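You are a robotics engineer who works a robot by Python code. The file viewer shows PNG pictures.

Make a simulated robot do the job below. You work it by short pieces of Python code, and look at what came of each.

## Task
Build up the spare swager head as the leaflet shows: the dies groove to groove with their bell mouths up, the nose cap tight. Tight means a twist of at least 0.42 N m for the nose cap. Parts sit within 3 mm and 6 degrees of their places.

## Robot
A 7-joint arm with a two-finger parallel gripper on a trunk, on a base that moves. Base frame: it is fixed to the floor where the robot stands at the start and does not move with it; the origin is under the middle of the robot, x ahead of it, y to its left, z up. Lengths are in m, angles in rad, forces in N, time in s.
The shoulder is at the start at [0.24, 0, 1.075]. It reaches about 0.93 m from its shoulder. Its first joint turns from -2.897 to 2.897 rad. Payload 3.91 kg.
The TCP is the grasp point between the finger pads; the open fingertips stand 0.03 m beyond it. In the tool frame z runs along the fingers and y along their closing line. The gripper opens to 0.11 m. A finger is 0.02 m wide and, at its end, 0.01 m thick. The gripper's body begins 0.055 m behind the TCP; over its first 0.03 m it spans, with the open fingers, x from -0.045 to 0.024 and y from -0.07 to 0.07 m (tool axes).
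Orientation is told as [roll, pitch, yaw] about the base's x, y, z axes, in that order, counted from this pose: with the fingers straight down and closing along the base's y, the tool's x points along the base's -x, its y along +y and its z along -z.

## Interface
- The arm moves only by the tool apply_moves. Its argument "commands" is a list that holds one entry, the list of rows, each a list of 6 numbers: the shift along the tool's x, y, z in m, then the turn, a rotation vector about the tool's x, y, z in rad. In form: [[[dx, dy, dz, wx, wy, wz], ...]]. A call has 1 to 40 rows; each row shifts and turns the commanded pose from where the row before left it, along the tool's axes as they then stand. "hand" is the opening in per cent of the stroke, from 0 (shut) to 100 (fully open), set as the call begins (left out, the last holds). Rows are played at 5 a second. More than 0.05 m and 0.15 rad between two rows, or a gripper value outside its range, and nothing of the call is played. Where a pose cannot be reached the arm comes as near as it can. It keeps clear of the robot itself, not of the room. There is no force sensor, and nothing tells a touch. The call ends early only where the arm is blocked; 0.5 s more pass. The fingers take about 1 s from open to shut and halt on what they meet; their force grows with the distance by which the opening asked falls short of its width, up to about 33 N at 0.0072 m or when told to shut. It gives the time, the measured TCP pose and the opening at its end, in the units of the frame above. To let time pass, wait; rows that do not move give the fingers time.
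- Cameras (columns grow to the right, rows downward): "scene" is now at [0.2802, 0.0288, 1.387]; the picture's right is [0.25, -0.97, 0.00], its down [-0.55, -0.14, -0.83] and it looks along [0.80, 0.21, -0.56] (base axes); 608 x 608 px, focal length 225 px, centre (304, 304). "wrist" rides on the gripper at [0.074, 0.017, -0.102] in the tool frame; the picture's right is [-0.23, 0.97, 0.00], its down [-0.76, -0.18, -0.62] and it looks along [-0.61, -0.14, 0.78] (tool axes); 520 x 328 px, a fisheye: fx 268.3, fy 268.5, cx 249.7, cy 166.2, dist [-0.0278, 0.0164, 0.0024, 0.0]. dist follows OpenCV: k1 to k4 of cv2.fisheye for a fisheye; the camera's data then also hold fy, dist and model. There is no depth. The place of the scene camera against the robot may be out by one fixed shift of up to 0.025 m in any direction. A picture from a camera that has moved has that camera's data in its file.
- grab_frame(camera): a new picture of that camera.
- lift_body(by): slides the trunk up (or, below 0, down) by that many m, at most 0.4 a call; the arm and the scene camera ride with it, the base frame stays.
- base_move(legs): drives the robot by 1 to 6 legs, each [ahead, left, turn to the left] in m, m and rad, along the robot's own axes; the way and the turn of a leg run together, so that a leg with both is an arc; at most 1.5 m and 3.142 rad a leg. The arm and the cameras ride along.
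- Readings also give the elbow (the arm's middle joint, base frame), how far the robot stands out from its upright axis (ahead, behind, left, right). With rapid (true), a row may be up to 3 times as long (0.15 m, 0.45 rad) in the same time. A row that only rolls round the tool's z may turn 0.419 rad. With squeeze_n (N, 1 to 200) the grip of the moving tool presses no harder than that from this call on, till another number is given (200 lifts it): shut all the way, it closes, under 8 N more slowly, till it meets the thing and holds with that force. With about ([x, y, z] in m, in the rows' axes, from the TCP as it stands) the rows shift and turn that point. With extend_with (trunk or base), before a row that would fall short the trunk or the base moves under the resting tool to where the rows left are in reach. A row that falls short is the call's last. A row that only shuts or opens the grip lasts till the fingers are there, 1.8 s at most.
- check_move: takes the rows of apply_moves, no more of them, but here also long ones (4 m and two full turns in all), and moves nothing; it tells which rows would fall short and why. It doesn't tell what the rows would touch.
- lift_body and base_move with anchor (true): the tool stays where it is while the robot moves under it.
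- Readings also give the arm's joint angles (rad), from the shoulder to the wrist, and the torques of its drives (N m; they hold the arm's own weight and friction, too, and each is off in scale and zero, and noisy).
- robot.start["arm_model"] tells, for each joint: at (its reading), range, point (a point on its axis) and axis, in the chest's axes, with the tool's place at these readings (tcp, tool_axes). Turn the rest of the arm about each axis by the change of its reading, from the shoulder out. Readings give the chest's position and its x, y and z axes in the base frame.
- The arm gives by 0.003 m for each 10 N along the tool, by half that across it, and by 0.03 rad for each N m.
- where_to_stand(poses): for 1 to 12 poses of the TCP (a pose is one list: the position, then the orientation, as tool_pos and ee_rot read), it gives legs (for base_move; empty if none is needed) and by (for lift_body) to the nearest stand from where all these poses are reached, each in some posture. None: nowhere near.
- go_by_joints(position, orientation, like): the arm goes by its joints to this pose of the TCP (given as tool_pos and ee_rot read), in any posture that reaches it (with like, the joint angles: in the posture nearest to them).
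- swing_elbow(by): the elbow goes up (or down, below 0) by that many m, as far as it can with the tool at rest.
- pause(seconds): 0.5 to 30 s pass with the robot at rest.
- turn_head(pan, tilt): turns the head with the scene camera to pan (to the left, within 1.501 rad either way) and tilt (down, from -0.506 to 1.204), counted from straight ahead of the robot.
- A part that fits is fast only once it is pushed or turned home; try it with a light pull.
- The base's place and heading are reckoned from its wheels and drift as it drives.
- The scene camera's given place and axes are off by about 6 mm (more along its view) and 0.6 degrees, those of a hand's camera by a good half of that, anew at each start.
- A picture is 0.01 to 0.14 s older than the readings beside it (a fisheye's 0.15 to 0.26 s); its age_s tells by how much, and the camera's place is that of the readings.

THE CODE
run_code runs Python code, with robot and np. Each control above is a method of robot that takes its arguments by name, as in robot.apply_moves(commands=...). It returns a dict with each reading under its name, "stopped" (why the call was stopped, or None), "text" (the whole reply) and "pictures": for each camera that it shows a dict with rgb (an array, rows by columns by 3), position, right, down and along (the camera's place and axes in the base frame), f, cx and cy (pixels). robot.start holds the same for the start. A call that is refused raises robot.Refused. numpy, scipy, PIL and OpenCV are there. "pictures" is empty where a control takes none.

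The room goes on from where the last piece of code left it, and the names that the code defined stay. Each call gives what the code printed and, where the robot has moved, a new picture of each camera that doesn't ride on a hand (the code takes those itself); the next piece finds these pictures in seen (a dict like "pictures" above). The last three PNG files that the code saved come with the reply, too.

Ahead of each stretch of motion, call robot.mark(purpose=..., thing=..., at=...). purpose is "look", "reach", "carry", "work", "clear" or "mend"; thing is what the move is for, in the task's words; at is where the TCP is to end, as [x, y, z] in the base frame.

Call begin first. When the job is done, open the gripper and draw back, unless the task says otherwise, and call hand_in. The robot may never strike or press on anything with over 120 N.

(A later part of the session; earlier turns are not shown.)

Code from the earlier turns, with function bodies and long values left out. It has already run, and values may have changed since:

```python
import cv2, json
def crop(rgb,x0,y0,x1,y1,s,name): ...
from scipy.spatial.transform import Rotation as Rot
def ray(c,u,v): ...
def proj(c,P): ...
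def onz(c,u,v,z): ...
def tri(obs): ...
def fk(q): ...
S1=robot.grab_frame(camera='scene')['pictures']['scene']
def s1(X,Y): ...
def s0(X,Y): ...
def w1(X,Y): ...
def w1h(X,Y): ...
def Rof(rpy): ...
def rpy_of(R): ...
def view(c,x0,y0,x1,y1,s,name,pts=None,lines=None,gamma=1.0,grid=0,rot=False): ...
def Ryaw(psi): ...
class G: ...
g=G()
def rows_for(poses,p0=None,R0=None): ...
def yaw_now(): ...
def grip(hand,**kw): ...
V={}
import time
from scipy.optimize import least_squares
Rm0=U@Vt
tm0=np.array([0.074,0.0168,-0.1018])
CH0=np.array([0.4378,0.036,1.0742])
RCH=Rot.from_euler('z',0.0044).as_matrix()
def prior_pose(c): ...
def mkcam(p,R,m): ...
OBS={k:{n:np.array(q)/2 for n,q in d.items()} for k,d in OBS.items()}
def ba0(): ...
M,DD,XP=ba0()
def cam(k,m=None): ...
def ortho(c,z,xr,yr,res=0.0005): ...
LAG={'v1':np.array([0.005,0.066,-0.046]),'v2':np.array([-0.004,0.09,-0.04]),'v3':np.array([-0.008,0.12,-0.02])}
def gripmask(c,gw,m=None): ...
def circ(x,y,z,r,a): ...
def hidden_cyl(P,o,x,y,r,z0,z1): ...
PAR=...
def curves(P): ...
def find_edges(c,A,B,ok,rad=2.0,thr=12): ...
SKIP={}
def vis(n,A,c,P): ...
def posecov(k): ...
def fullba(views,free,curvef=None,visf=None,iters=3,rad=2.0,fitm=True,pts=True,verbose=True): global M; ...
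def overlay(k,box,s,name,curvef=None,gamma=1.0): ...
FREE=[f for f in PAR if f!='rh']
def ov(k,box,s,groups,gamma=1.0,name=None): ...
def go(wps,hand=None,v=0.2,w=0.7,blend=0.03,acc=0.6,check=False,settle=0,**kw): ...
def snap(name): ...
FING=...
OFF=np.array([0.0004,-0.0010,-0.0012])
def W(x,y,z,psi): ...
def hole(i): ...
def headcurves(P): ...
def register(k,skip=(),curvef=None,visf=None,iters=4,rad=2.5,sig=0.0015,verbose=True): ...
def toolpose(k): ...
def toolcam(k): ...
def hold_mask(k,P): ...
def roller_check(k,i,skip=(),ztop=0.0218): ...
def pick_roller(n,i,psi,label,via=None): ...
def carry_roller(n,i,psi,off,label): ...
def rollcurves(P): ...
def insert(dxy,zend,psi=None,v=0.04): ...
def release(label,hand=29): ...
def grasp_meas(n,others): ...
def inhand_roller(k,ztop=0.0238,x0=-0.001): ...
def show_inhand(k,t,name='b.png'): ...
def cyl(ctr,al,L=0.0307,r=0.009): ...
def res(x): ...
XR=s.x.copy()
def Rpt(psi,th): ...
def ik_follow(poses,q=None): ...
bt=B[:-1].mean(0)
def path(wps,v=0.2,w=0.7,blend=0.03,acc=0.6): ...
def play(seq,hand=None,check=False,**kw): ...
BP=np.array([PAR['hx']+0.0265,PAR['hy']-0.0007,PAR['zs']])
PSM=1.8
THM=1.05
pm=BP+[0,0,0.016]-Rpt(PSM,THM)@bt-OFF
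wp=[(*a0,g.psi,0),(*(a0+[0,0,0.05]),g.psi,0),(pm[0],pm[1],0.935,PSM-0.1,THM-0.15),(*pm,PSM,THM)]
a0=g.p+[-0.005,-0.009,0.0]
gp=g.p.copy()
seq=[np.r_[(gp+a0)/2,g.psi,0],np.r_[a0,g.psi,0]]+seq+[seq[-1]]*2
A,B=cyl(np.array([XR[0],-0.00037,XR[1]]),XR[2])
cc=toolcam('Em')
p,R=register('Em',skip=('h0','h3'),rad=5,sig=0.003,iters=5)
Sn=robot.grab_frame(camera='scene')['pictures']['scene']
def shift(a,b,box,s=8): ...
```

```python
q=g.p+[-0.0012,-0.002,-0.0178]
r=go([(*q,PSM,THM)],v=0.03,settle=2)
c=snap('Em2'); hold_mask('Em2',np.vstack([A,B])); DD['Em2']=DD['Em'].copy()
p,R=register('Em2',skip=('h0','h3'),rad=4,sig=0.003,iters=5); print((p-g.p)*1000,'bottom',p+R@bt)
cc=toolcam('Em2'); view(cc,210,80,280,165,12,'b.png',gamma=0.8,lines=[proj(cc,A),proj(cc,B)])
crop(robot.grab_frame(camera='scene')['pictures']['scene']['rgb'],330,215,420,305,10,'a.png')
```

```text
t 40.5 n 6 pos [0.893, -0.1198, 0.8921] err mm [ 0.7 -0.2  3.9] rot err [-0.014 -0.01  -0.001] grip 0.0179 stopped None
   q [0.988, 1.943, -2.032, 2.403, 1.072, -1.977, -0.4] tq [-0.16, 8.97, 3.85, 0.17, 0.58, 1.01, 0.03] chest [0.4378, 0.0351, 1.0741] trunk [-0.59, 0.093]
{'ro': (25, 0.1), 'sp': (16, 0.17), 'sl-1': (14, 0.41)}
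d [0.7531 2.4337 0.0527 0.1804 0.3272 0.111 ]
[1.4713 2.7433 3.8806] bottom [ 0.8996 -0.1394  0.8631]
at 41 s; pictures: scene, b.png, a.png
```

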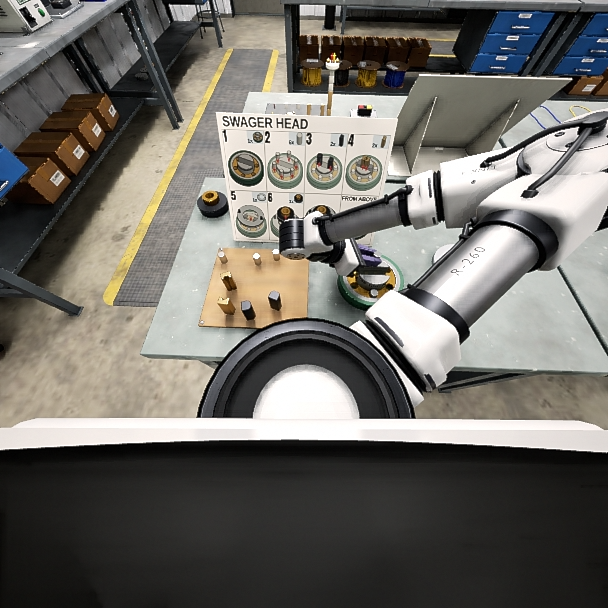

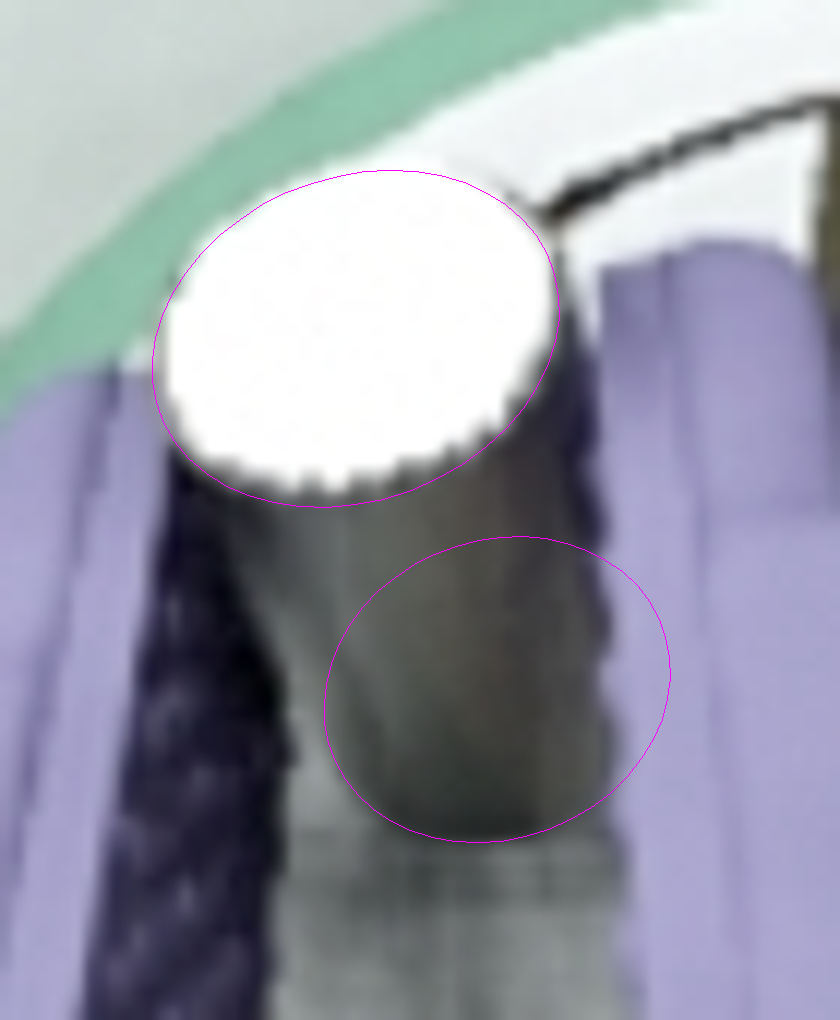

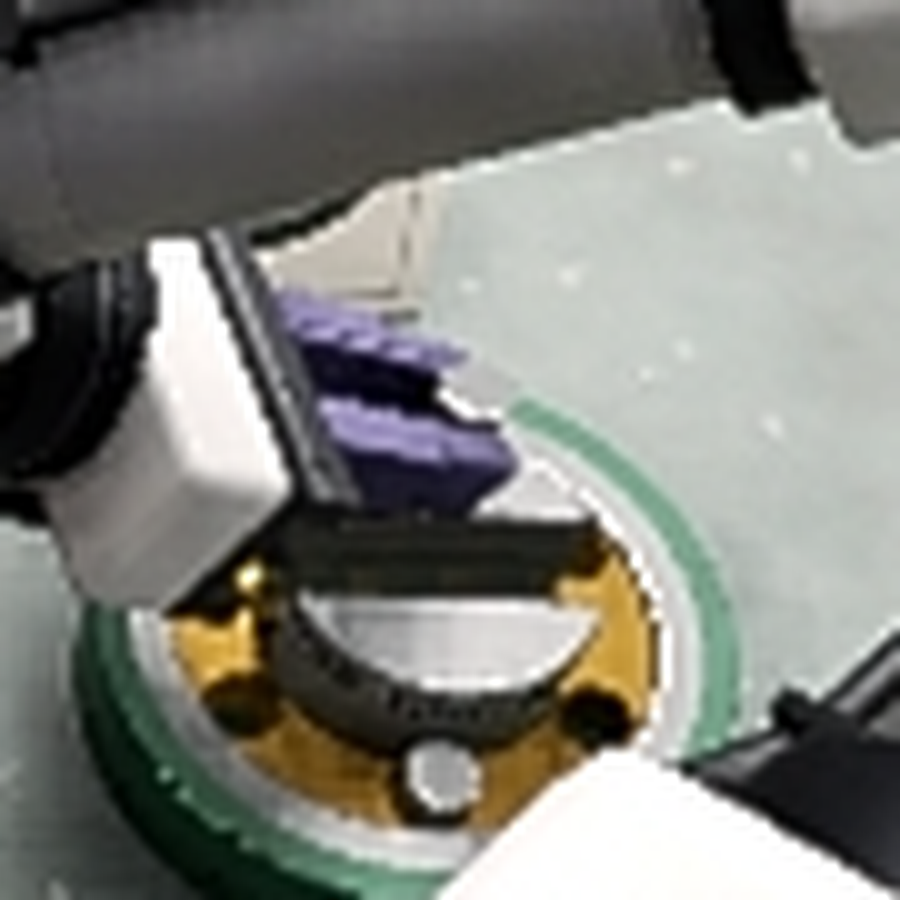

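```python
r=play([np.r_[g.p+[0,0,0.003],PSM,THM]])
r=grip(33)
c=snap('Em3'); cc=toolcam('Em3'); view(cc,190,60,330,180,8,'b.png',gamma=0.8,lines=[proj(cc,A),proj(cc,B)])
```

```text
t 40.9 n 1 pos [0.8929, -0.1199, 0.8922] err mm [ 0.6 -0.3  1. ] rot err [-0.012 -0.008 -0.004] grip 0.0179 stopped None
   q [0.991, 1.944, -2.028, 2.405, 1.073, -1.976, -0.401] tq [0.43, 10.85, 4.24, 0.46, 0.43, 0.08, 0.03] chest [0.4381, 0.035, 1.0739] trunk [-0.59, 0.093]
t 41.7 n 1 pos [0.8912, -0.1192, 0.8915] err mm [-1.1  0.4  0.3] rot err [-0.003 -0.001  0.001] grip 0.0368 stopped None
   q [0.997, 1.944, -2.025, 2.407, 1.077, -1.967, -0.408] tq [-0.09, 12.28, 6.49, -0.73, -0.31, -0.83, -0.04] chest [0.4382, 0.035, 1.0738] trunk [-0.59, 0.093]
at 42 s; pictures: scene, b.png
```

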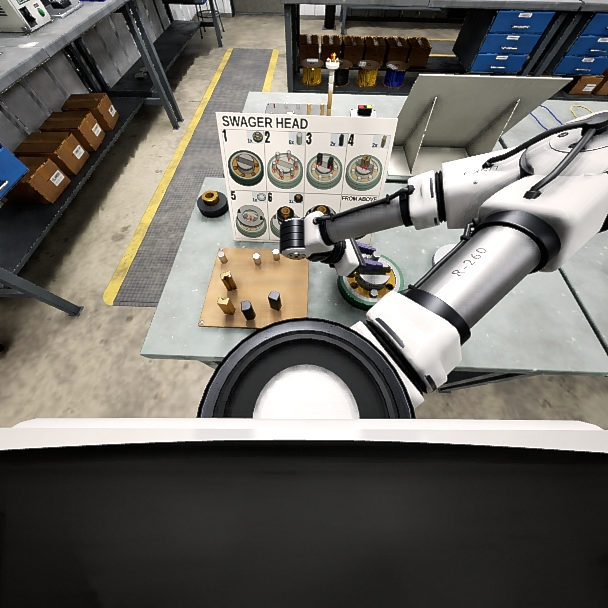

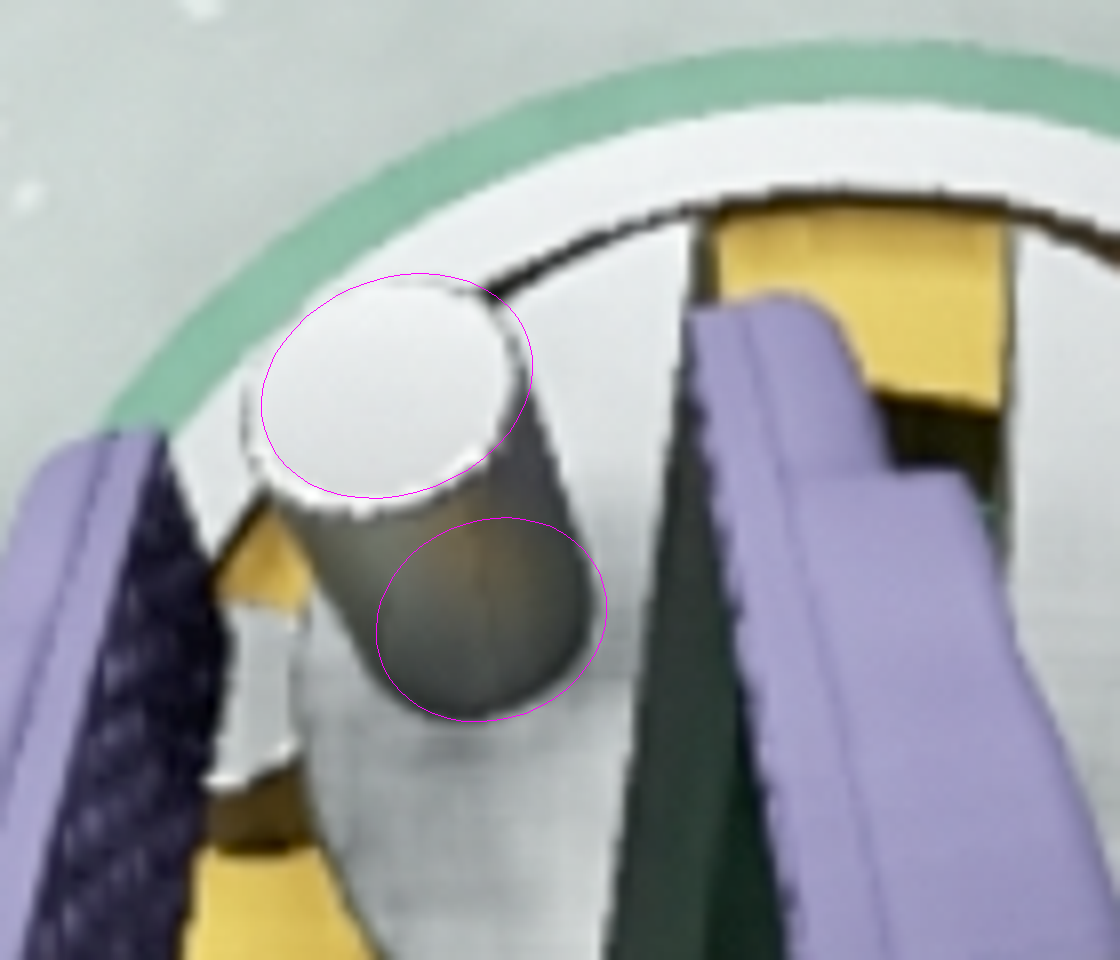

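```python
def centroid(k,uv,rad=4):
    gimg=cv2.cvtColor(V[k]['rgb'],cv2.COLOR_RGB2GRAY).astype(float); u,v=uv
    for it in range(3):
        x0,y0=int(round(u))-rad-3,int(round(v))-rad-3; P=gimg[max(y0,0):y0+2*rad+6,max(x0,0):x0+2*rad+6]; yy,xx=np.mgrid[:P.shape[0],:P.shape[1]]; xx=xx+max(x0,0)+.5; yy=yy+max(y0,0)+.5
        w=np.clip(P-np.median(P),0,None); w=np.clip(w-0.35*w.max(),0,None)*(np.hypot(xx-u,yy-v)<rad+1); u,v=(w*xx).sum()/w.sum(),(w*yy).sum()/w.sum()
    return np.array([u,v])
OBS['Bp']={'ka':np.array([211,375])/2,'sTR':np.array([889,215])/2}
OBS['Em']={'ka':np.array([420,79])/2,'kd':np.array([777,216])/2}
OBS['Ep']={'ka':np.array([98,222])/2,'kd':np.array([733,95])/2}
OBS['f2']={'kc':np.array([720,98])/2,'kd':np.array([284,146])/2}
OBS['v2']['kd']=np.array([202,73])/2; OBS['v1']['kd']=np.array([374,2])/2; del OBS['v1']['kd']
OBS['Eg']={'sTR':np.array([342,192])/2}; OBS['Bg']={'sTL':np.array([685,345])/2}
OBS['v3b']={n:OBS['v3'][n]+[-1.2,-0.3] for n in('sTR','sTL','kc')}
for k in OBS:
    for n in OBS[k]:
        if n[0]=='k': OBS[k][n]=centroid(k,OBS[k][n])
for k in('Em','Ep','f2','v2'): print(k,onz(cam(k),*OBS[k]['kd'],0.80))
for k in('Em','Ep','Bp','w1','v1'): print(k,onz(cam(k),*OBS[k]['ka'],0.80))
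```

```text
Em [ 0.784  -0.2165  0.8   ]
Ep [ 0.754 -0.156  0.8  ]
f2 [ 0.7807 -0.2176  0.8   ]
v2 [ 0.7826 -0.2162  0.8   ]
Em [ 0.9905 -0.3187  0.8   ]
Ep [ 0.9875 -0.3209  0.8   ]
Bp [ 0.9878 -0.3181  0.8   ]
w1 [ 0.989  -0.3212  0.8   ]
v1 [ 0.9885 -0.3199  0.8   ]
at 42 s; pictures: none, as the robot has not moved
```

```python
OBS['Ep']['ke']=OBS['Ep'].pop('kd'); del OBS['Ep']['ke']
XP['kd']=np.array([0.7825,-0.2167,0.80])
SKIP.update({'f2':('rF','h3'),'Bp':('rF','rB','h3','h0'),'Bg':('rF','rB','ro','ri','sp','sl1','sl-1','h0','h1','h2','h3','h4','h5'),'Eg':('rF','rB','rE'),'Ep':('rF','rB','rE','h3','h0','h4'),'Em':('rF','rB','rE','h3','h0'),'Em3':('rF','rB','rE','h3','h0')})
LAG['f2']=np.array([0,0,1.]); LAG['f0']=np.array([0,0,1.])
hold_mask('Em3',np.vstack([A,B])); DD['Em3']=DD['Em2'].copy(); register('Em3',skip=('h0','h3'),rad=4,sig=0.003)
hold_mask('Ep',np.vstack([A,B]))
PAR['fe']=0.001; PAR['fz']=0.03; PAR['fw']=0.0097
FING0=[(tuple(P),q) for P,q in FING]
FING0+=[((0.01,-0.0184,0.03),(190+166/8,60+430/8)),((-0.01,-0.0184,0.03),(190+226/8,60+628/8)),((0.01,0.0184,0.03),(190+688/8,60+313/8))]
def fing(P): return [((np.sign(Q[0])*P['fw'],Q[1]+np.sign(Q[1])*P['fe'],P['fz']),q) for Q,q in FING0]
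import inspect
def fullba(views,free,curvef=None,visf=None,iters=3,rad=2.0,verbose=True):
    global M
    curvef=curvef or curves; visf=visf or vis
    names=[n for n in XP if n[0] in 'sk' and n[:2]!='sp']
    for it in range(iters):
        C=curvef(PAR); E={}
        for k in views:
            c=cam(k); c['mask']=gripmask(c,V[k]['gw']); E[k]={}
            if 'xmask' in V[k]: c['mask']|=V[k]['xmask']
            for n,(A,B) in C.items():
                if n in SKIP.get(k,()): continue
                i,q,nn=find_edges(c,A,B,visf(n,A,c,PAR),rad)
                if len(i)>=5: E[k][n]=(i,q[i],nn[i])
        nv=len(views)
        def un(x):
            P=dict(PAR); P.update(zip(free,x[6+6*nv:])); return x[:6],x[6:6+6*nv].reshape(-1,6),P,x[6+6*nv+len(free):].reshape(-1,3)
        def res(x,rep=False):
            m,d,P,X=un(x); C=curvef(P); out=[x[:3]/0.004,x[3:6]/0.006,[(P['fz']-0.03)/0.0007]]
            c=mkcam(np.zeros(3),np.eye(3),m); F=fing(P); out.append((proj(c,np.array([f[0] for f in F]))-np.array([f[1] for f in F])).ravel()/0.6)
            if rep: print('fingers',(out[-1]*0.6).round(1))
            out.append(np.array([(P[f]-PAR[f])/0.01 for f in free]))
            for j,k in enumerate(views):
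                out+=[posecov(k)@d[j,:3],d[j,3:]/(0.002 if k in LAG else 0.0012)]
                c=mkcam(V[k]['p0']+d[j,:3],Rot.from_rotvec(d[j,3:]).as_matrix()@V[k]['R0'],m); rp={}
                if E[k]:
                    Aa=np.vstack([C[n][0][e[0]] for n,e in E[k].items()]); q=np.vstack([e[1] for e in E[k].values()]); nn=np.vstack([e[2] for e in E[k].values()])
                    e=((proj(c,Aa)-q)*nn).sum(1); rp['edges']=(len(e),round(float(np.median(np.abs(e))),2))
                    e=e/0.35; out.append(np.sign(e)*np.sqrt(np.log1p(e*e))*0.6)
                for n,q in OBS.get(k,{}).items():
                    if n in names: out.append((proj(c,X[names.index(n)])-q)/0.5); rp[n]=(out[-1]*0.5).round(1).tolist()
                if rep: print(k,(d[j]*1000).round(1),rp)
            return np.concatenate(out)
        x0=np.r_[M,np.ravel([DD.get(k,np.zeros(6)) for k in views]),[PAR[f] for f in free],np.ravel([XP[n] for n in names])]
        s=least_squares(res,x0,x_scale=1e-3,max_nfev=12)
        m,d,P,X=un(s.x); M=np.array(m); PAR.update(P); DD.update(zip(views,d)); XP.update(zip(names,X))
    if verbose: res(s.x,True); print('M',M*1000); print({f:round(float(PAR[f]),4) for f in free}); print({n:XP[n] for n in names})
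    return E
OLD=(M.copy(),dict(PAR),dict(DD),dict(XP))
t0=time.time(); VIEWS=['w1','v1','v2','v3b','f0','f2','Bg','Bp','Eg','Ep','Em','Em3']
E=fullba(VIEWS,FREE+['fe','fz','fw'],iters=2); print(time.time()-t0)
```

```text
{'ro': (27, 0.07), 'sp': (24, 0.22), 'sl1': (12, 0.1)}
d [ 0.9841  0.8974 -2.8882 -0.0215 -0.1602 -0.0642]
fingers [ 0.1  0.2 -0.2 -0.4 -0.2 -0.2 -0.2 -0.8  0.2 -0.  -0.1 -0.2 -0.1  0.1
  0.5  0.  -0.3  0.1  0.3  0.1 -0.8 -0.5  1.   1.3  0.3  0.2]
w1 [-0.2  0.3  0.1  0.6  0.  -0.1] {'edges': (295, 0.16), 'sTR': [-0.1, 0.2], 'ka': [0.0, -0.0]}
v1 [-0.1 -0.9  1.3  0.5  0.7 -0. ] {'edges': (319, 0.18), 'sTR': [0.0, -0.1], 'ka': [-0.0, 0.1]}
v2 [ 0.6 -4.7  1.7 -1.6  0.1 -2.4] {'edges': (327, 0.17), 'sTL': [-0.4, 0.1], 'kc': [0.1, 0.0], 'kd': [-0.5, -0.1]}
v3b [-0.1  0.5  0.8  0.5  0.   0.1] {'edges': (323, 0.16), 'sTR': [0.1, 0.3], 'sTL': [0.3, 0.1], 'kc': [-0.0, 0.1]}
f0 [ 0.  -0.8  2.3 -0.1  1.   0.4] {'edges': (255, 0.16), 'sTL': [0.1, -0.6], 'kc': [0.0, 0.1]}
f2 [ 0.1 -0.5  0.2  0.2  0.1  0.3] {'edges': (116, 0.19), 'kc': [-0.0, -0.2], 'kd': [0.2, 0.0]}
Bg [-0.5 -0.2  0.3 -0.2 -0.1  0.1] {'edges': (33, 0.15), 'sTL': [-0.1, 0.3]}
Bp [-0.2 -0.3 -0.8 -1.  -0.   0.2] {'edges': (125, 0.21), 'ka': [0.2, 0.3], 'sTR': [-0.0, -0.2]}
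Eg [-0.  0. -0.  0.  0. -0.] {'sTR': [0.0, -0.0]}
Ep [-0.1 -0.  -0.4  0.1  0.1 -0.1] {'edges': (44, 0.14), 'ka': [0.1, -0.1]}
Em [ 0.5  0.3  0.3  0.3  0.4 -0.1] {'edges': (51, 0.24), 'ka': [0.3, 0.0], 'kd': [-0.2, 0.1]}
Em3 [ 0.3  0.1 -0.5 -0.  -0.1 -0.1] {'edges': (62, 0.12)}
M [-1.5415  2.7373 -5.425   4.9157  1.8997 -0.8306]
{'hx': 0.8714, 'hy': -0.1395, 'zc': 0.8318, 'zr': 0.8362, 'zs': 0.864, 'rs': 0.0404, 'ri': 0.0643, 'ro': 0.0751, 'rp': 0.0529, 'rhole': 0.01, 'ah': -0.0294, 'asl': -0.0314, 'ws': 0.0133, 'zt': 0.8392, 'rr': 0.009, 'Bx': 0.9038, 'By': 0.224, 'Cx': 0.932, 'Cy': 0.1691, 'Dx': 0.948, 'Dy': 0.1167, 'Ex': 0.942, 'Ey': 0.0728, 'Fx': 0.8503, 'Fy': 0.084, 'Ax': 0.9368, 'Ay': 0.2659, 'fe': 0.0009, 'fz': 0.0299, 'fw': 0.0094}
{'ka': array([ 0.9892, -0.3213,  0.8007]), 'kc': array([ 0.8073, -0.0472,  0.8001]), 'sTL': array([0.9795, 0.283 , 0.8081]), 'sTR': array([0.9723, 0.0314, 0.8083]), 'kd': array([ 0.7808, -0.2199,  0.798 ])}
18.294235944747925
at 42 s; pictures: none, as the robot has not moved
```

```python
for k in VIEWS: print(k,((toolpose(k)[0]-V[k]['cp'])*1000).round(1))
OFF=np.array([0.0,-0.0009,-0.0003]); HR=0.0307
c=cam('Em3'); RP=onz(c,190+385/8,60+394/8,PAR['zs']+HR); print(RP)
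a=np.linspace(0,2*np.pi,40); ov('Em3',(190,60,330,180),7,[[circ(RP[0],RP[1],z,0.009,a) for z in(PAR['zs'],PAR['zs']+HR)]],0.8,'b.png')
t5=PAR['ah']+5*np.pi/3; PSI2=PAR['ah']+2*np.pi/3; off=0.0005*np.array([np.cos(t5),np.sin(t5)])
tip0=g.p+g.R@[0,0,0.025]; tip1=np.array(W(RP[0]+off[0],RP[1]+off[1],RP[2]-0.010+0.005,0)[:3]); print(tip0,tip1)
n=12; seq=[]
for u in np.linspace(0,1,n+1)[1:]:
    s_=3*u*u-2*u**3; th=THM*(1-s_); ps=PSM+(PSI2-PSM)*s_; tip=tip0+(tip1-tip0)*min(1,s_*1.3)
    seq.append(np.r_[tip-Rpt(ps,th)@[0,0,0.025],ps,th])
print(play(seq,check=True))
```

```text
w1 [-0.2 -0.1  0.1]
v1 [-0.3 -1.7  0.4]
v2 [-0.6 -3.9  0.4]
v3b [ 0.8 -0.8 -0.2]
f0 [ 0.7 -1.6  0. ]
f2 [-0.8 -1.4  0.4]
Bg [-0.7 -1.4  0.3]
Bp [-0.8 -0.5 -0.9]
Eg [ 0.  -1.1 -0. ]
Ep [-2.1 -4.5  1.2]
Em [ 0.4 -1.  -0. ]
Em3 [-0.4  0.5 -0. ]
[ 0.8978 -0.1404  0.8947]
[ 0.8972 -0.1407  0.8788] [ 0.898  -0.1399  0.89  ]
every row is in reach
at 42 s; pictures: scene, b.png
```

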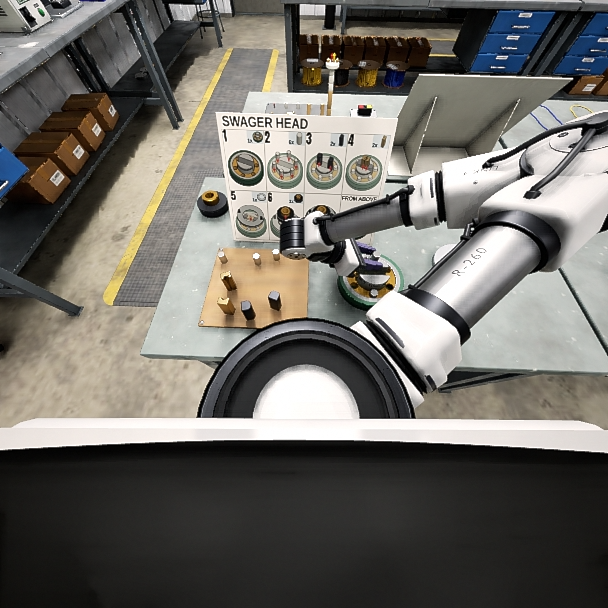

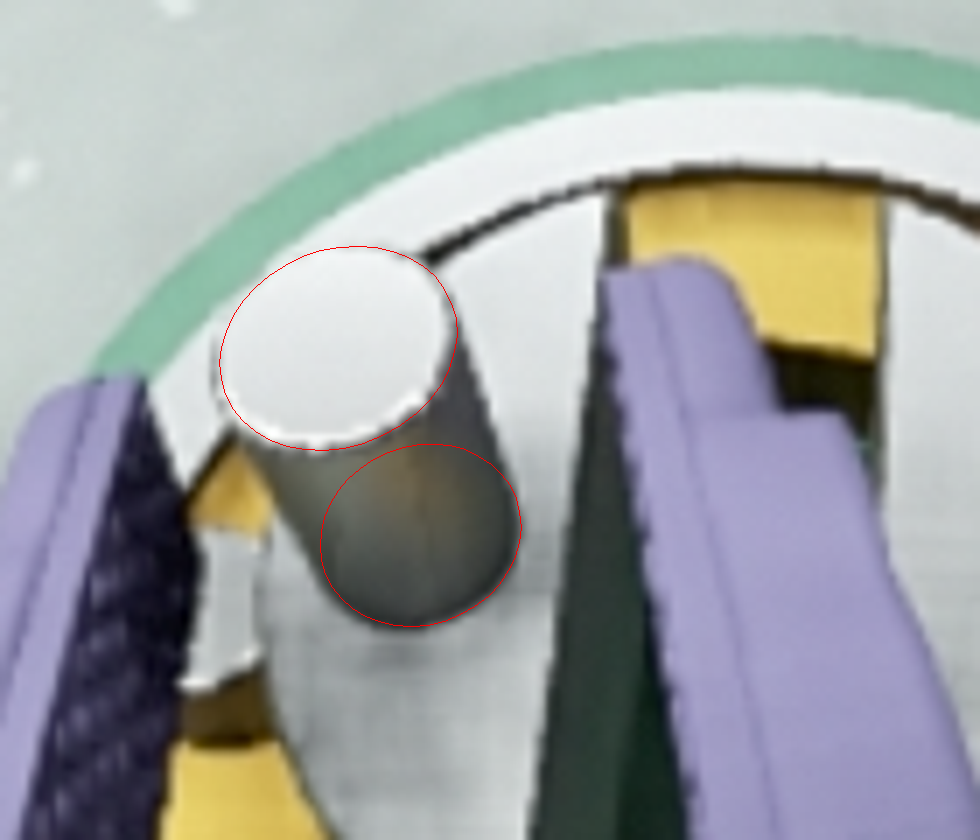

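```python
robot.mark(purpose="mend",thing="third roller",at=[float(x) for x in seq[-1][:3]])
r=play(seq); r=grip(0,squeeze_n=22)
def inhand_roller(k,ztop=0.02,x0=-0.0005):
    c=toolcam(k); x=x0; y0=Y0; a=np.linspace(0,2*np.pi,64,endpoint=False); keep=(np.abs(np.sin(a))<0.8)
    for it in range(3):
        i,q,nn=find_edges(c,circ(x,y0,ztop,0.009,a),circ(x,y0,ztop,0.009,a+1e-3),keep,3.5 if it<1 else 2)
        def res(y): return np.r_[((proj(c,circ(y[0],y0,ztop,y[1],a[i]))-q[i])*nn[i]).sum(1)/0.4,(y[1]-0.0089)/0.0001]
        s=least_squares(res,np.r_[x,0.009],loss='cauchy',x_scale=1e-3); x=s.x[0]
    print('in hand',s.x*1000,len(i),'med',np.median(np.abs(s.fun))*0.4); return np.r_[x,y0,ztop]
Y0=0.0
c=snap('Eg2'); hold_mask('Eg2',np.vstack([circ(0,0,z,0.010,a) for z in(0.02,0.051)]))
p,R=register('Eg2',skip=('h0','h3'),sig=0.001); zt_in=p[2]-PAR['zs']-HR; print((p-g.p)*1000,zt_in)
t=inhand_roller('Eg2',zt_in); show_inhand('Eg2',t); overlay('Eg2',(0,0,520,328),2,'w.png',curvef=headcurves)
```

```text
t 44.4 n 12 pos [0.8978, -0.1406, 0.9157] err mm [-0.2 -0.7  0.7] rot err [-0.    -0.001 -0.002] grip 0.0368 stopped None
   q [1.55, 1.726, -1.524, 2.154, 1.726, -1.524, -1.452] tq [0.24, 11.94, 8.27, -1.49, -0.06, -0.05, -0.05] chest [0.4382, 0.035, 1.0744] trunk [-0.59, 0.093]
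t 45.9 n 1 pos [0.8978, -0.1408, 0.9156] err mm [-0.2 -0.9  0.6] rot err [-0.    -0.001 -0.002] grip 0.0182 stopped None
   q [1.55, 1.726, -1.524, 2.154, 1.726, -1.524, -1.452] tq [0.06, 12.58, 8.28, -2.12, -0.08, -0.06, -0.02] chest [0.4383, 0.035, 1.0743] trunk [-0.59, 0.093]
{'ro': (48, 0.17), 'ri': (16, 0.35), 'h4': (24, 0.09), 'h5': (24, 0.29), 'sp': (25, 0.44), 'sl-1': (10, 0.3), 'sl1': (8, 0.12)}
d [-0.2463 -0.2806  0.7419  0.2787  0.8097  0.104 ]
[-0.5902 -0.9447  1.1914] 0.021491392227647902
in hand [-1.9925  8.5024] 38 med 0.13594813389551771
at 46 s; pictures: scene, b.png, w.png
```

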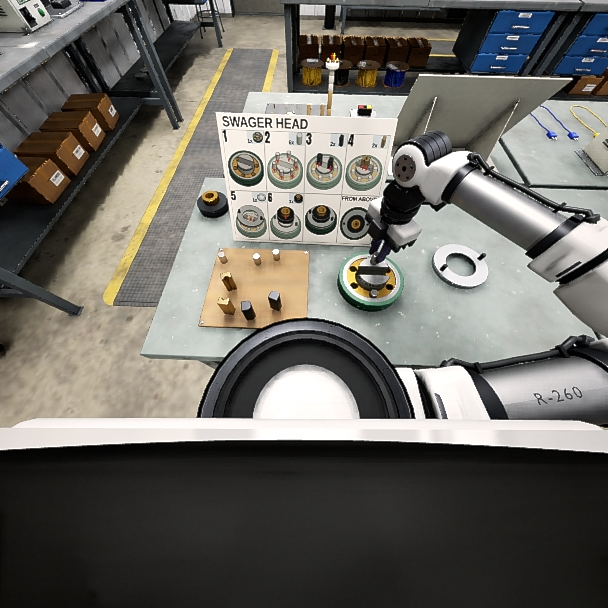

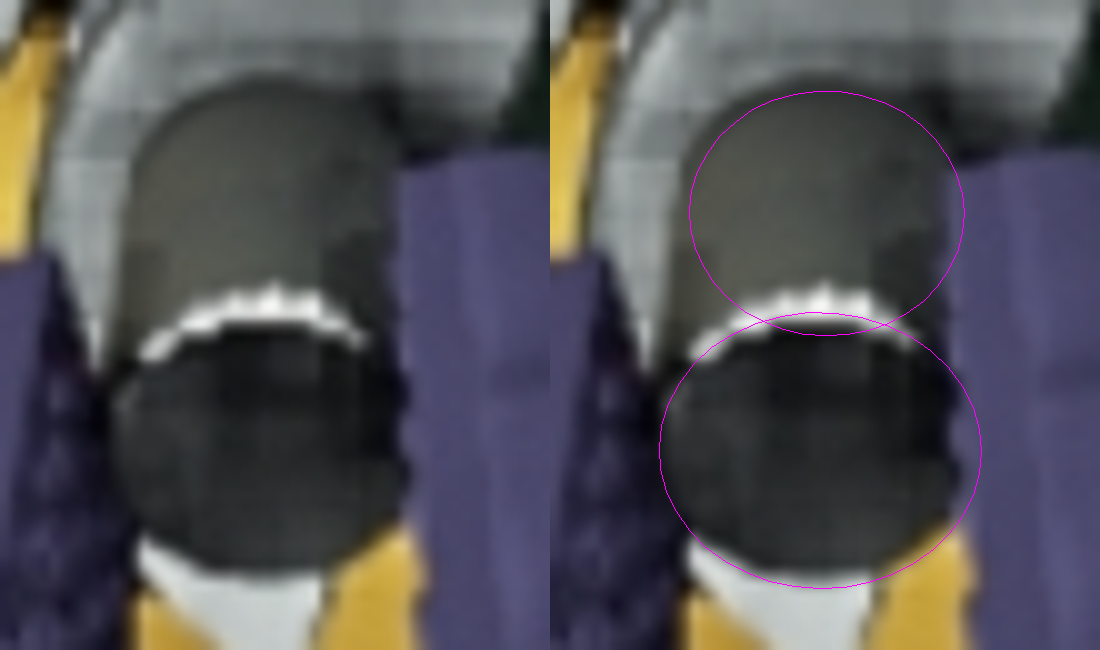

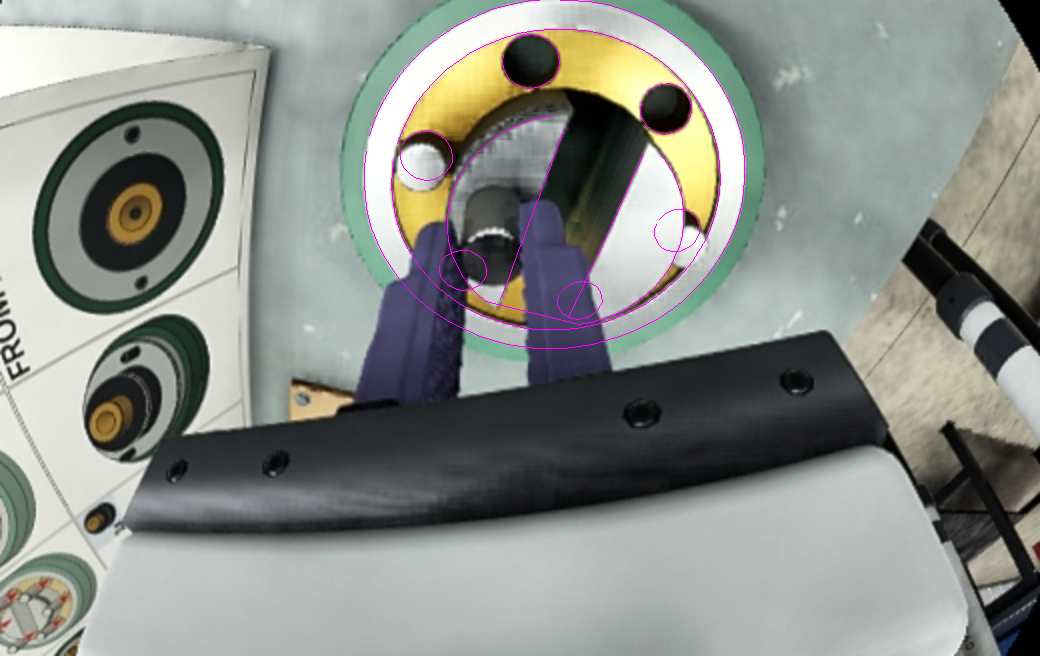

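```python
def inhand_roller(k,ztop=0.02,x0=-0.0008):
    c=toolcam(k); x=np.array([x0,-0.0002]); af=np.pi+np.linspace(-0.8,0.8,20); an=np.linspace(-1.2,0.7,20)
    def cur(x,e=0): return np.vstack([circ(x[0],x[1],ztop,0.0086,af+e),circ(x[0],x[1],ztop+HR-0.0003,0.009,an+e)])
    for it in range(3):
        i,q,nn=find_edges(c,cur(x),cur(x,1e-3),np.ones(40,bool),3 if it<1 else 1.8,thr=6)
        def res(y): return np.r_[((proj(c,cur(y)[i])-q[i])*nn[i]).sum(1)/0.4,(y[1]+0.0002)/0.00015]
        s=least_squares(res,x,loss='cauchy',x_scale=1e-3); x=s.x
    print('in hand',x*1000,(i<20).sum(),(i>=20).sum(),'res top/bottom',np.round([np.median(s.fun[:-1][i<20])*0.4 if (i<20).any() else 0,np.median(s.fun[:-1][i>=20])*0.4 if (i>=20).any() else 0],2)); return np.r_[x,ztop]
for k in('f1','Bg','Eg'): inhand_roller(k,toolpose(k)[0][2]-PAR['zt'])
zt_in=0.021
t=inhand_roller('Eg2',zt_in); show_inhand('Eg2',t)
def carry_roller(n,i,psi,t,label,zhi=0.932):
    h=hole(i)-(Ryaw(psi)@t)[:2]; zp=PAR['zr']+0.002+t[2]+HR
    robot.mark(purpose="carry",thing=label,at=[float(h[0]),float(h[1]),0.868])
    go([(g.p[0],g.p[1],zhi,g.psi),W(*h,zhi,psi),W(*h,zp,psi)],blend=0.014,settle=2)
    return snap(n+'p')
c=carry_roller('E2',5,PSI2,t,'third roller',0.926)
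def roller_check(k,i,t,skip=()):
    inhand_roller(k,t[2],t[0]); a=np.linspace(0,2*np.pi,40); top=circ(*t,0.009,a); bot=circ(t[0],t[1],t[2]+HR,0.009,a)
    hold_mask(k,np.vstack([top,bot])); p,R=register(k,skip,sig=0.001)
    b=p+R@(t+[0,0,HR]); print('tool-cmd mm',(p-V[k]['cp'])*1000,'roller bottom',b,'hole - roller mm',(hole(i)-b[:2])*1000)
    C=headcurves(PAR)
    ov(k,(140,25,360,195),5,[[A for A,B in C.values()],[top@R.T+p,bot@R.T+p]],0.7,'a.png')
    return hole(i)-b[:2],b
dxy,b=roller_check('E2p',5,t,skip=('h0','h3'))
```

```text
in hand [ 1.7331 -0.2162] 20 17 res top/bottom [0.43 0.24]
in hand [ 0.694  -0.1939] 20 19 res top/bottom [0.23 1.12]
in hand [ 0.2735 -0.1648] 19 20 res top/bottom [0.5  0.47]
in hand [-0.9336 -0.7994] 18 20 res top/bottom [0.59 0.44]
t 47.9 n 9 pos [0.8964, -0.1866, 0.8898] err mm [ 0.2 -0.3 -0.4] rot err [-0.    -0.001 -0.002] grip 0.0182 stopped None
   q [1.611, 1.665, -1.58, 2.091, 1.649, -1.515, -1.578] tq [0.01, 12.86, 9.14, -1.11, -0.08, -0.06, 0.05] chest [0.438, 0.0356, 1.0777] trunk [-0.59, 0.093]
in hand [-0.3764 -0.3863] 9 20 res top/bottom [1.27 0.07]
{'ro': (37, 0.22), 'ri': (23, 0.28), 'h4': (20, 0.29), 'h5': (6, 0.36), 'sl1': (6, 0.03)}
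d [-0.2456 -0.4451  2.2108  0.0958  0.1866 -0.1273]
tool-cmd mm [-0.8418 -1.0675 -0.229 ] roller bottom [ 0.8957 -0.1862  0.8383] hole - roller mm [0.806  0.1573]
at 48 s; pictures: scene, b.png, a.png
```

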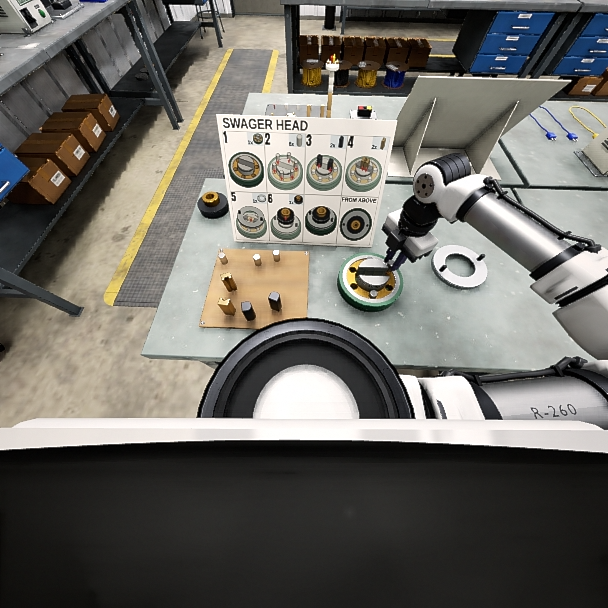

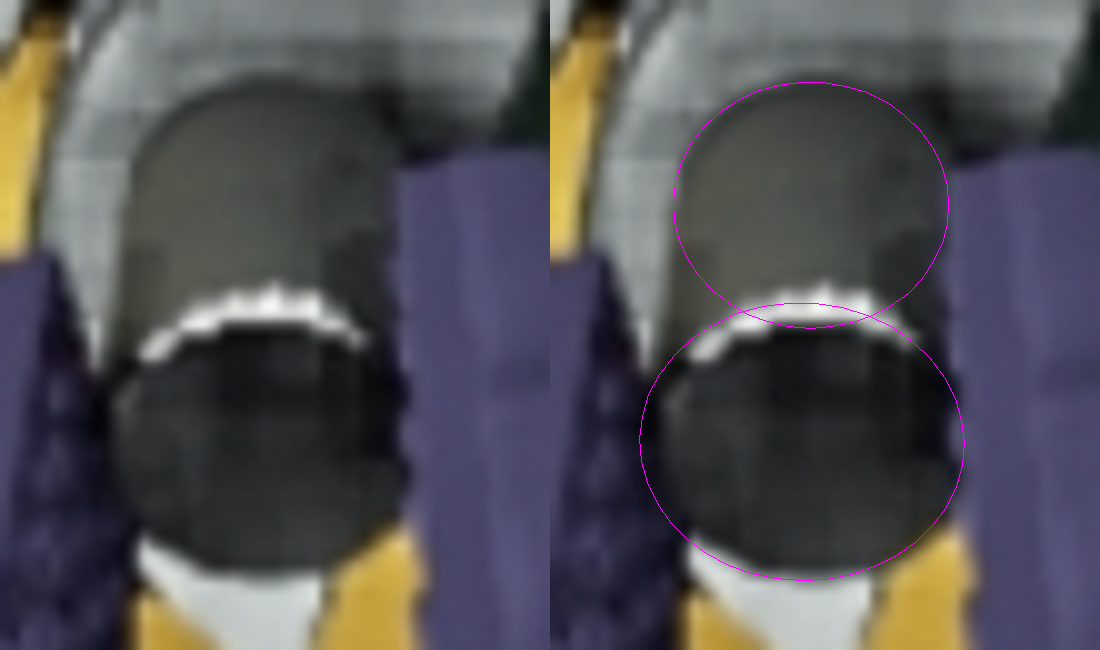

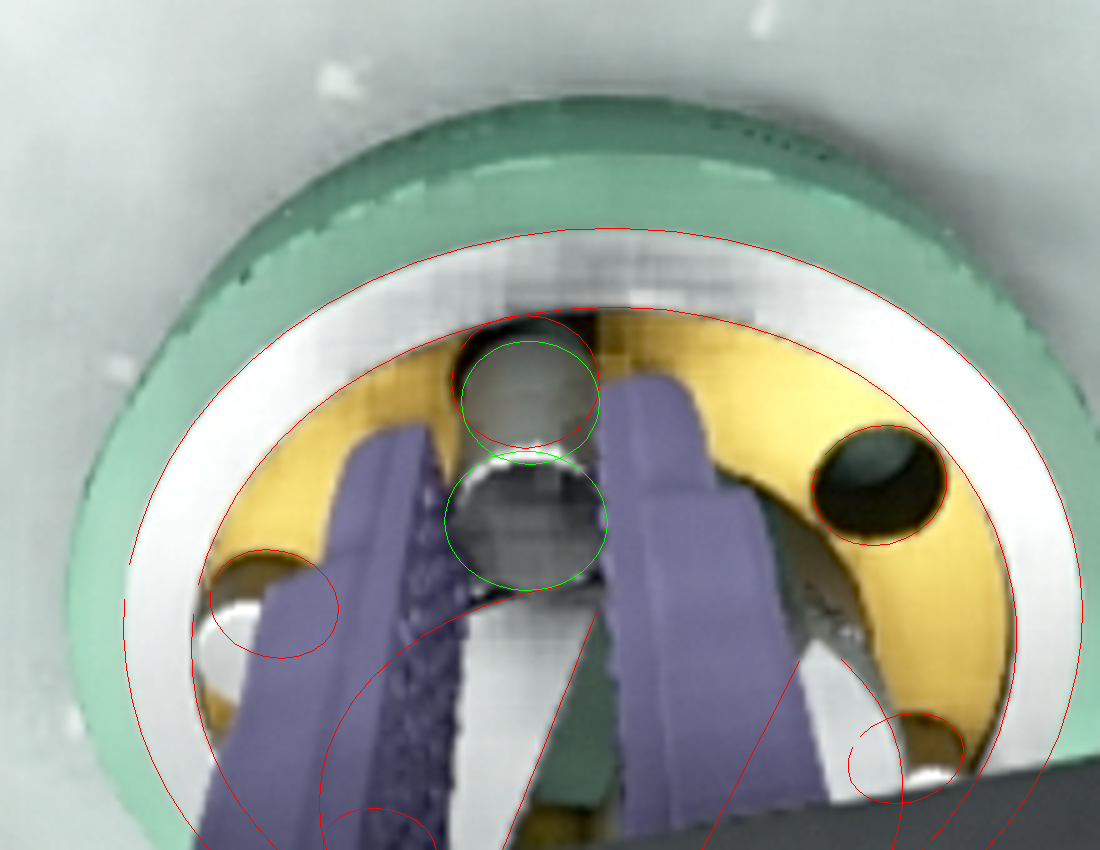

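```python
t=np.array([-0.0005,-0.00025,zt_in]); p,R=toolpose('E2p'); dxy=hole(5)-(p+R@(t+[0,0,HR]))[:2]; print(dxy)
r=insert(dxy,0.8682,v=0.03)
c=snap('E2i'); show_inhand('E2i',t)
```

```text
[0.0011 0.0008]
t 49.3 n 5 pos [0.8969, -0.1861, 0.867] err mm [-0.4 -0.6 -1.2] rot err [-0.    -0.001 -0.002] grip 0.0182 stopped None
   q [1.602, 1.655, -1.625, 2.089, 1.618, -1.482, -1.573] tq [-0.22, 13.29, 8.97, -0.7, -0.04, -0.04, 0.09] chest [0.4374, 0.0359, 1.0734] trunk [-0.59, 0.093]
at 49 s; pictures: scene, b.png
```

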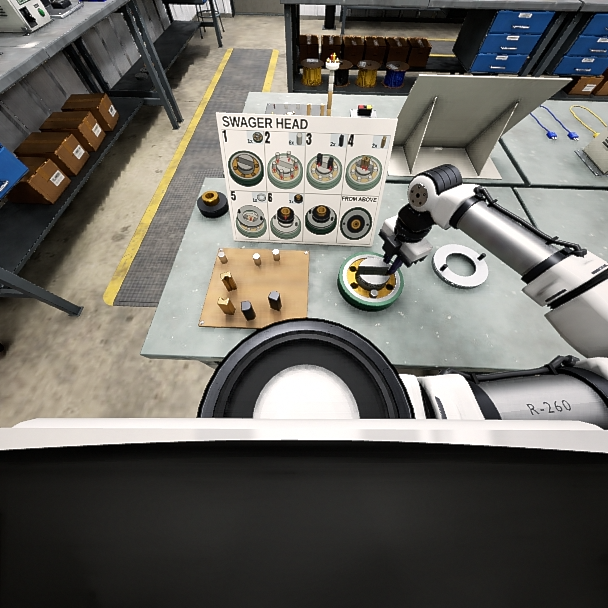

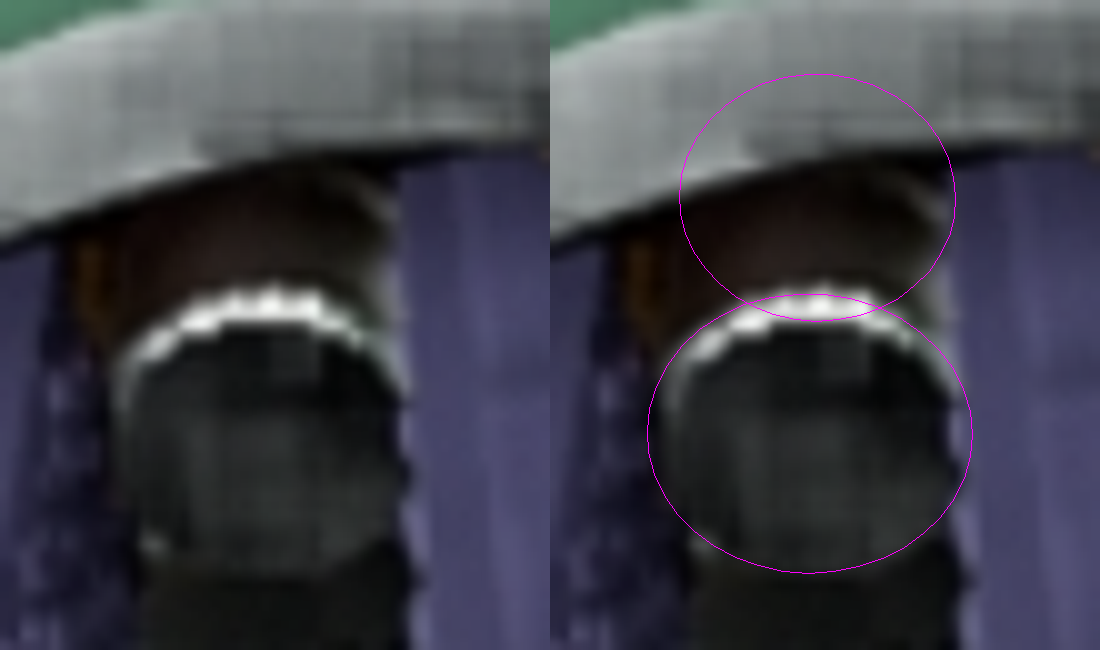

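```python
release('third roller'); snap('E2r')
PSI0=PAR['ah']; PSI1=PSI0+np.pi/3
def pick_roller(n,i,psi,label):
    t=PAR['ah']+i*np.pi/3; off=0.0006*np.array([np.cos(t),np.sin(t)])
    xy=np.array([PAR[n+'x'],PAR[n+'y']])+off; zg=PAR['zt']-0.0095+0.03
    robot.mark(purpose="reach",thing=label,at=[float(xy[0]),float(xy[1]),float(zg)])
    go([(g.p[0],g.p[1],0.918,g.psi),W(*xy,0.905,psi),W(*xy,zg,psi)],blend=0.018,w=0.7)
    r=grip(0,squeeze_n=22); c=snap(n+'g'); z=(c['p0'][2]+g.p[2]+OFF[2])/2-PAR['zt']
    print('grasp est',c['p0'],(c['p0']-g.p)*1000,z)
    t=inhand_roller(n+'g',z); show_inhand(n+'g',t); return t
t=pick_roller('D',4,PSI1,'fourth roller')
```

```text
t 50.1 n 1 pos [0.8969, -0.1861, 0.867] err mm [-0.4 -0.6 -1.2] rot err [-0.    -0.001 -0.002] grip 0.0321 stopped None
   q [1.602, 1.655, -1.625, 2.089, 1.618, -1.482, -1.573] tq [-0.08, 13.54, 8.89, -0.68, -0.08, -0.07, -0.04] chest [0.4374, 0.036, 1.0734] trunk [-0.59, 0.093]
t 54.3 n 19 pos [0.9482, 0.1158, 0.86] err mm [ 0.5 -1.3  0. ] rot err [-0.002 -0.001 -0.001] grip 0.0321 stopped None
   q [0.848, 1.747, -1.71, 2.105, 1.655, -1.363, 0.223] tq [-0.26, 12.69, 8.67, -1.65, -0.15, -0.02, 0.1] chest [0.4398, 0.0365, 1.0771] trunk [-0.59, 0.093]
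t 55.5 n 1 pos [0.9481, 0.1158, 0.8604] err mm [ 0.4 -1.3  0.4] rot err [-0.002 -0.001 -0.001] grip 0.0181 stopped None
   q [0.848, 1.772, -1.712, 2.107, 1.676, -1.351, 0.218] tq [0.18, 12.95, 8.32, -1.29, -0.02, -0.04, -0.02] chest [0.4386, 0.0363, 1.0728] trunk [-0.59, 0.093]
grasp est [0.9473 0.1161 0.8604] [-0.3922 -1.0527  0.3994] 0.02084970177977974
in hand [-1.018  -0.3373] 20 20 res top/bottom [0.81 0.22]
at 56 s; pictures: scene, b.png
```

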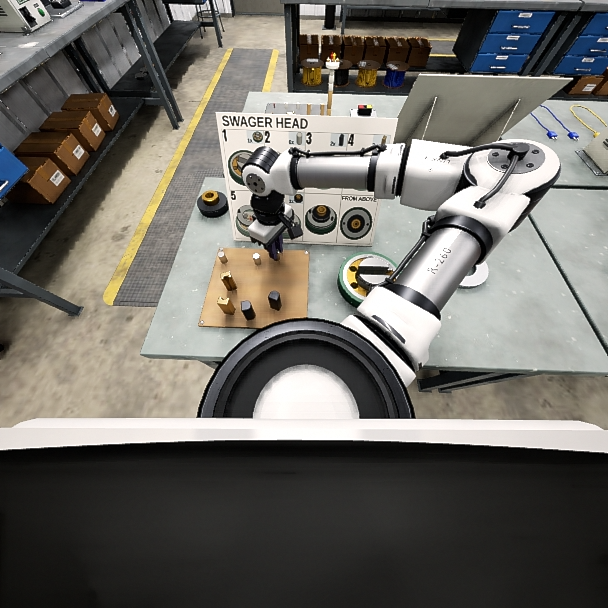

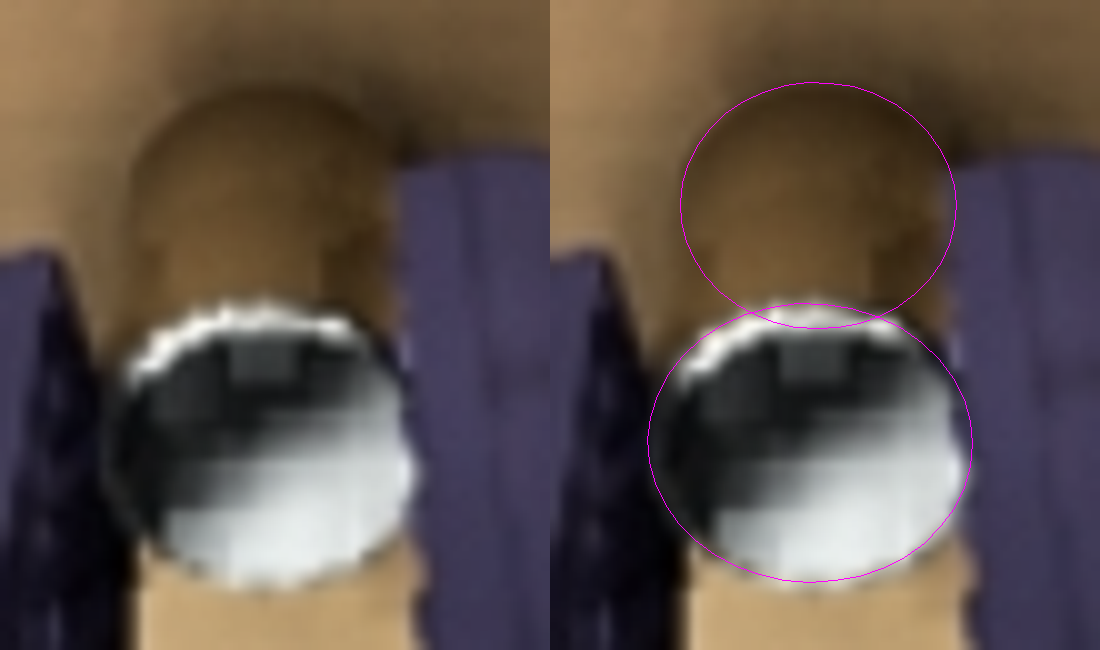

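```python
def prior_pose(c):
    Rc=np.array([c['right'],c['down'],c['along']]).T
    Ra=Rc@Rm0.T; Rb=Rof(c['tr']); pf,Rf,_=fk(c['q']); Rf=RCH@Rf
    R=Rot.from_matrix([Ra,Rb,Rf]).mean([2,2,1]).as_matrix()
    pa=np.array(c['position'])-R@tm0; pb=c['tp']; ch=np.r_[(CH0[:2]+c['chest'][:2])/2,c['chest'][2]]
    pf=RCH@pf+ch+np.array([0,0.0004,0.0005])
    return (pa+pb+pf)/3,R
for k in V:
    if 'p0' in V[k]:
        p,R=prior_pose(V[k]); DD[k]=DD[k].copy(); DD[k][:3]+=V[k]['p0']-p; V[k]['p0']=p
for k in VIEWS+['Eg2','E2p']: print(k,(DD[k][:3]*1000).round(1),end='; ')
t[0]=-0.0012; t[1]=-0.00025
c=carry_roller('D',4,PSI1,t,'fourth roller')
dxy,b=roller_check('Dp',4,t,skip=('h0','h3','h5'))
```

```text
w1 [-0.1  0.5  0.2]; v1 [ 0.  -1.1  1.5]; v2 [ 0.7 -4.9  2.5]; v3b [-0.3  0.3  0.2]; f0 [-0.1 -1.2  0.8]; f2 [0.3 0.  0.7]; Bg [-0.4  0.3  0.7]; Bp [-0.6 -0.7  0.4]; Eg [-0.5 -0.  -0.2]; Ep [-0.1 -0.1  1.7]; Em [-0.1  0.3 -0.7]; Em3 [-0.   0.6 -0.3]; Eg2 [-0.5  0.1  0.7]; E2p [-0.1 -0.1  0.6]; t 59.6 n 19 pos [0.8438, -0.1831, 0.8889] err mm [ 1.   1.3 -1.2] rot err [-0.002 -0.001 -0.001] grip 0.0181 stopped None
   q [1.752, 1.714, -1.585, 2.241, 1.676, -1.471, -0.532] tq [0.1, 12.1, 8.05, -1.71, -0.09, 0.01, -0.03] chest [0.4386, 0.0372, 1.0749] trunk [-0.59, 0.093]
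in hand [-0.9901 -0.2523] 16 17 res top/bottom [0.48 0.11]
{'ro': (38, 0.11), 'ri': (17, 0.36), 'h2': (4, 0.24), 'h4': (10, 0.25), 'sl-1': (4, 0.03)}
d [-0.0802 -0.0181  1.3776  0.2391  0.0867 -0.0394]
tool-cmd mm [0.2688 1.1937 0.378 ] roller bottom [ 0.8439 -0.1824  0.8389] hole - roller mm [-0.2448 -2.0566]
at 60 s; pictures: scene, a.png
```

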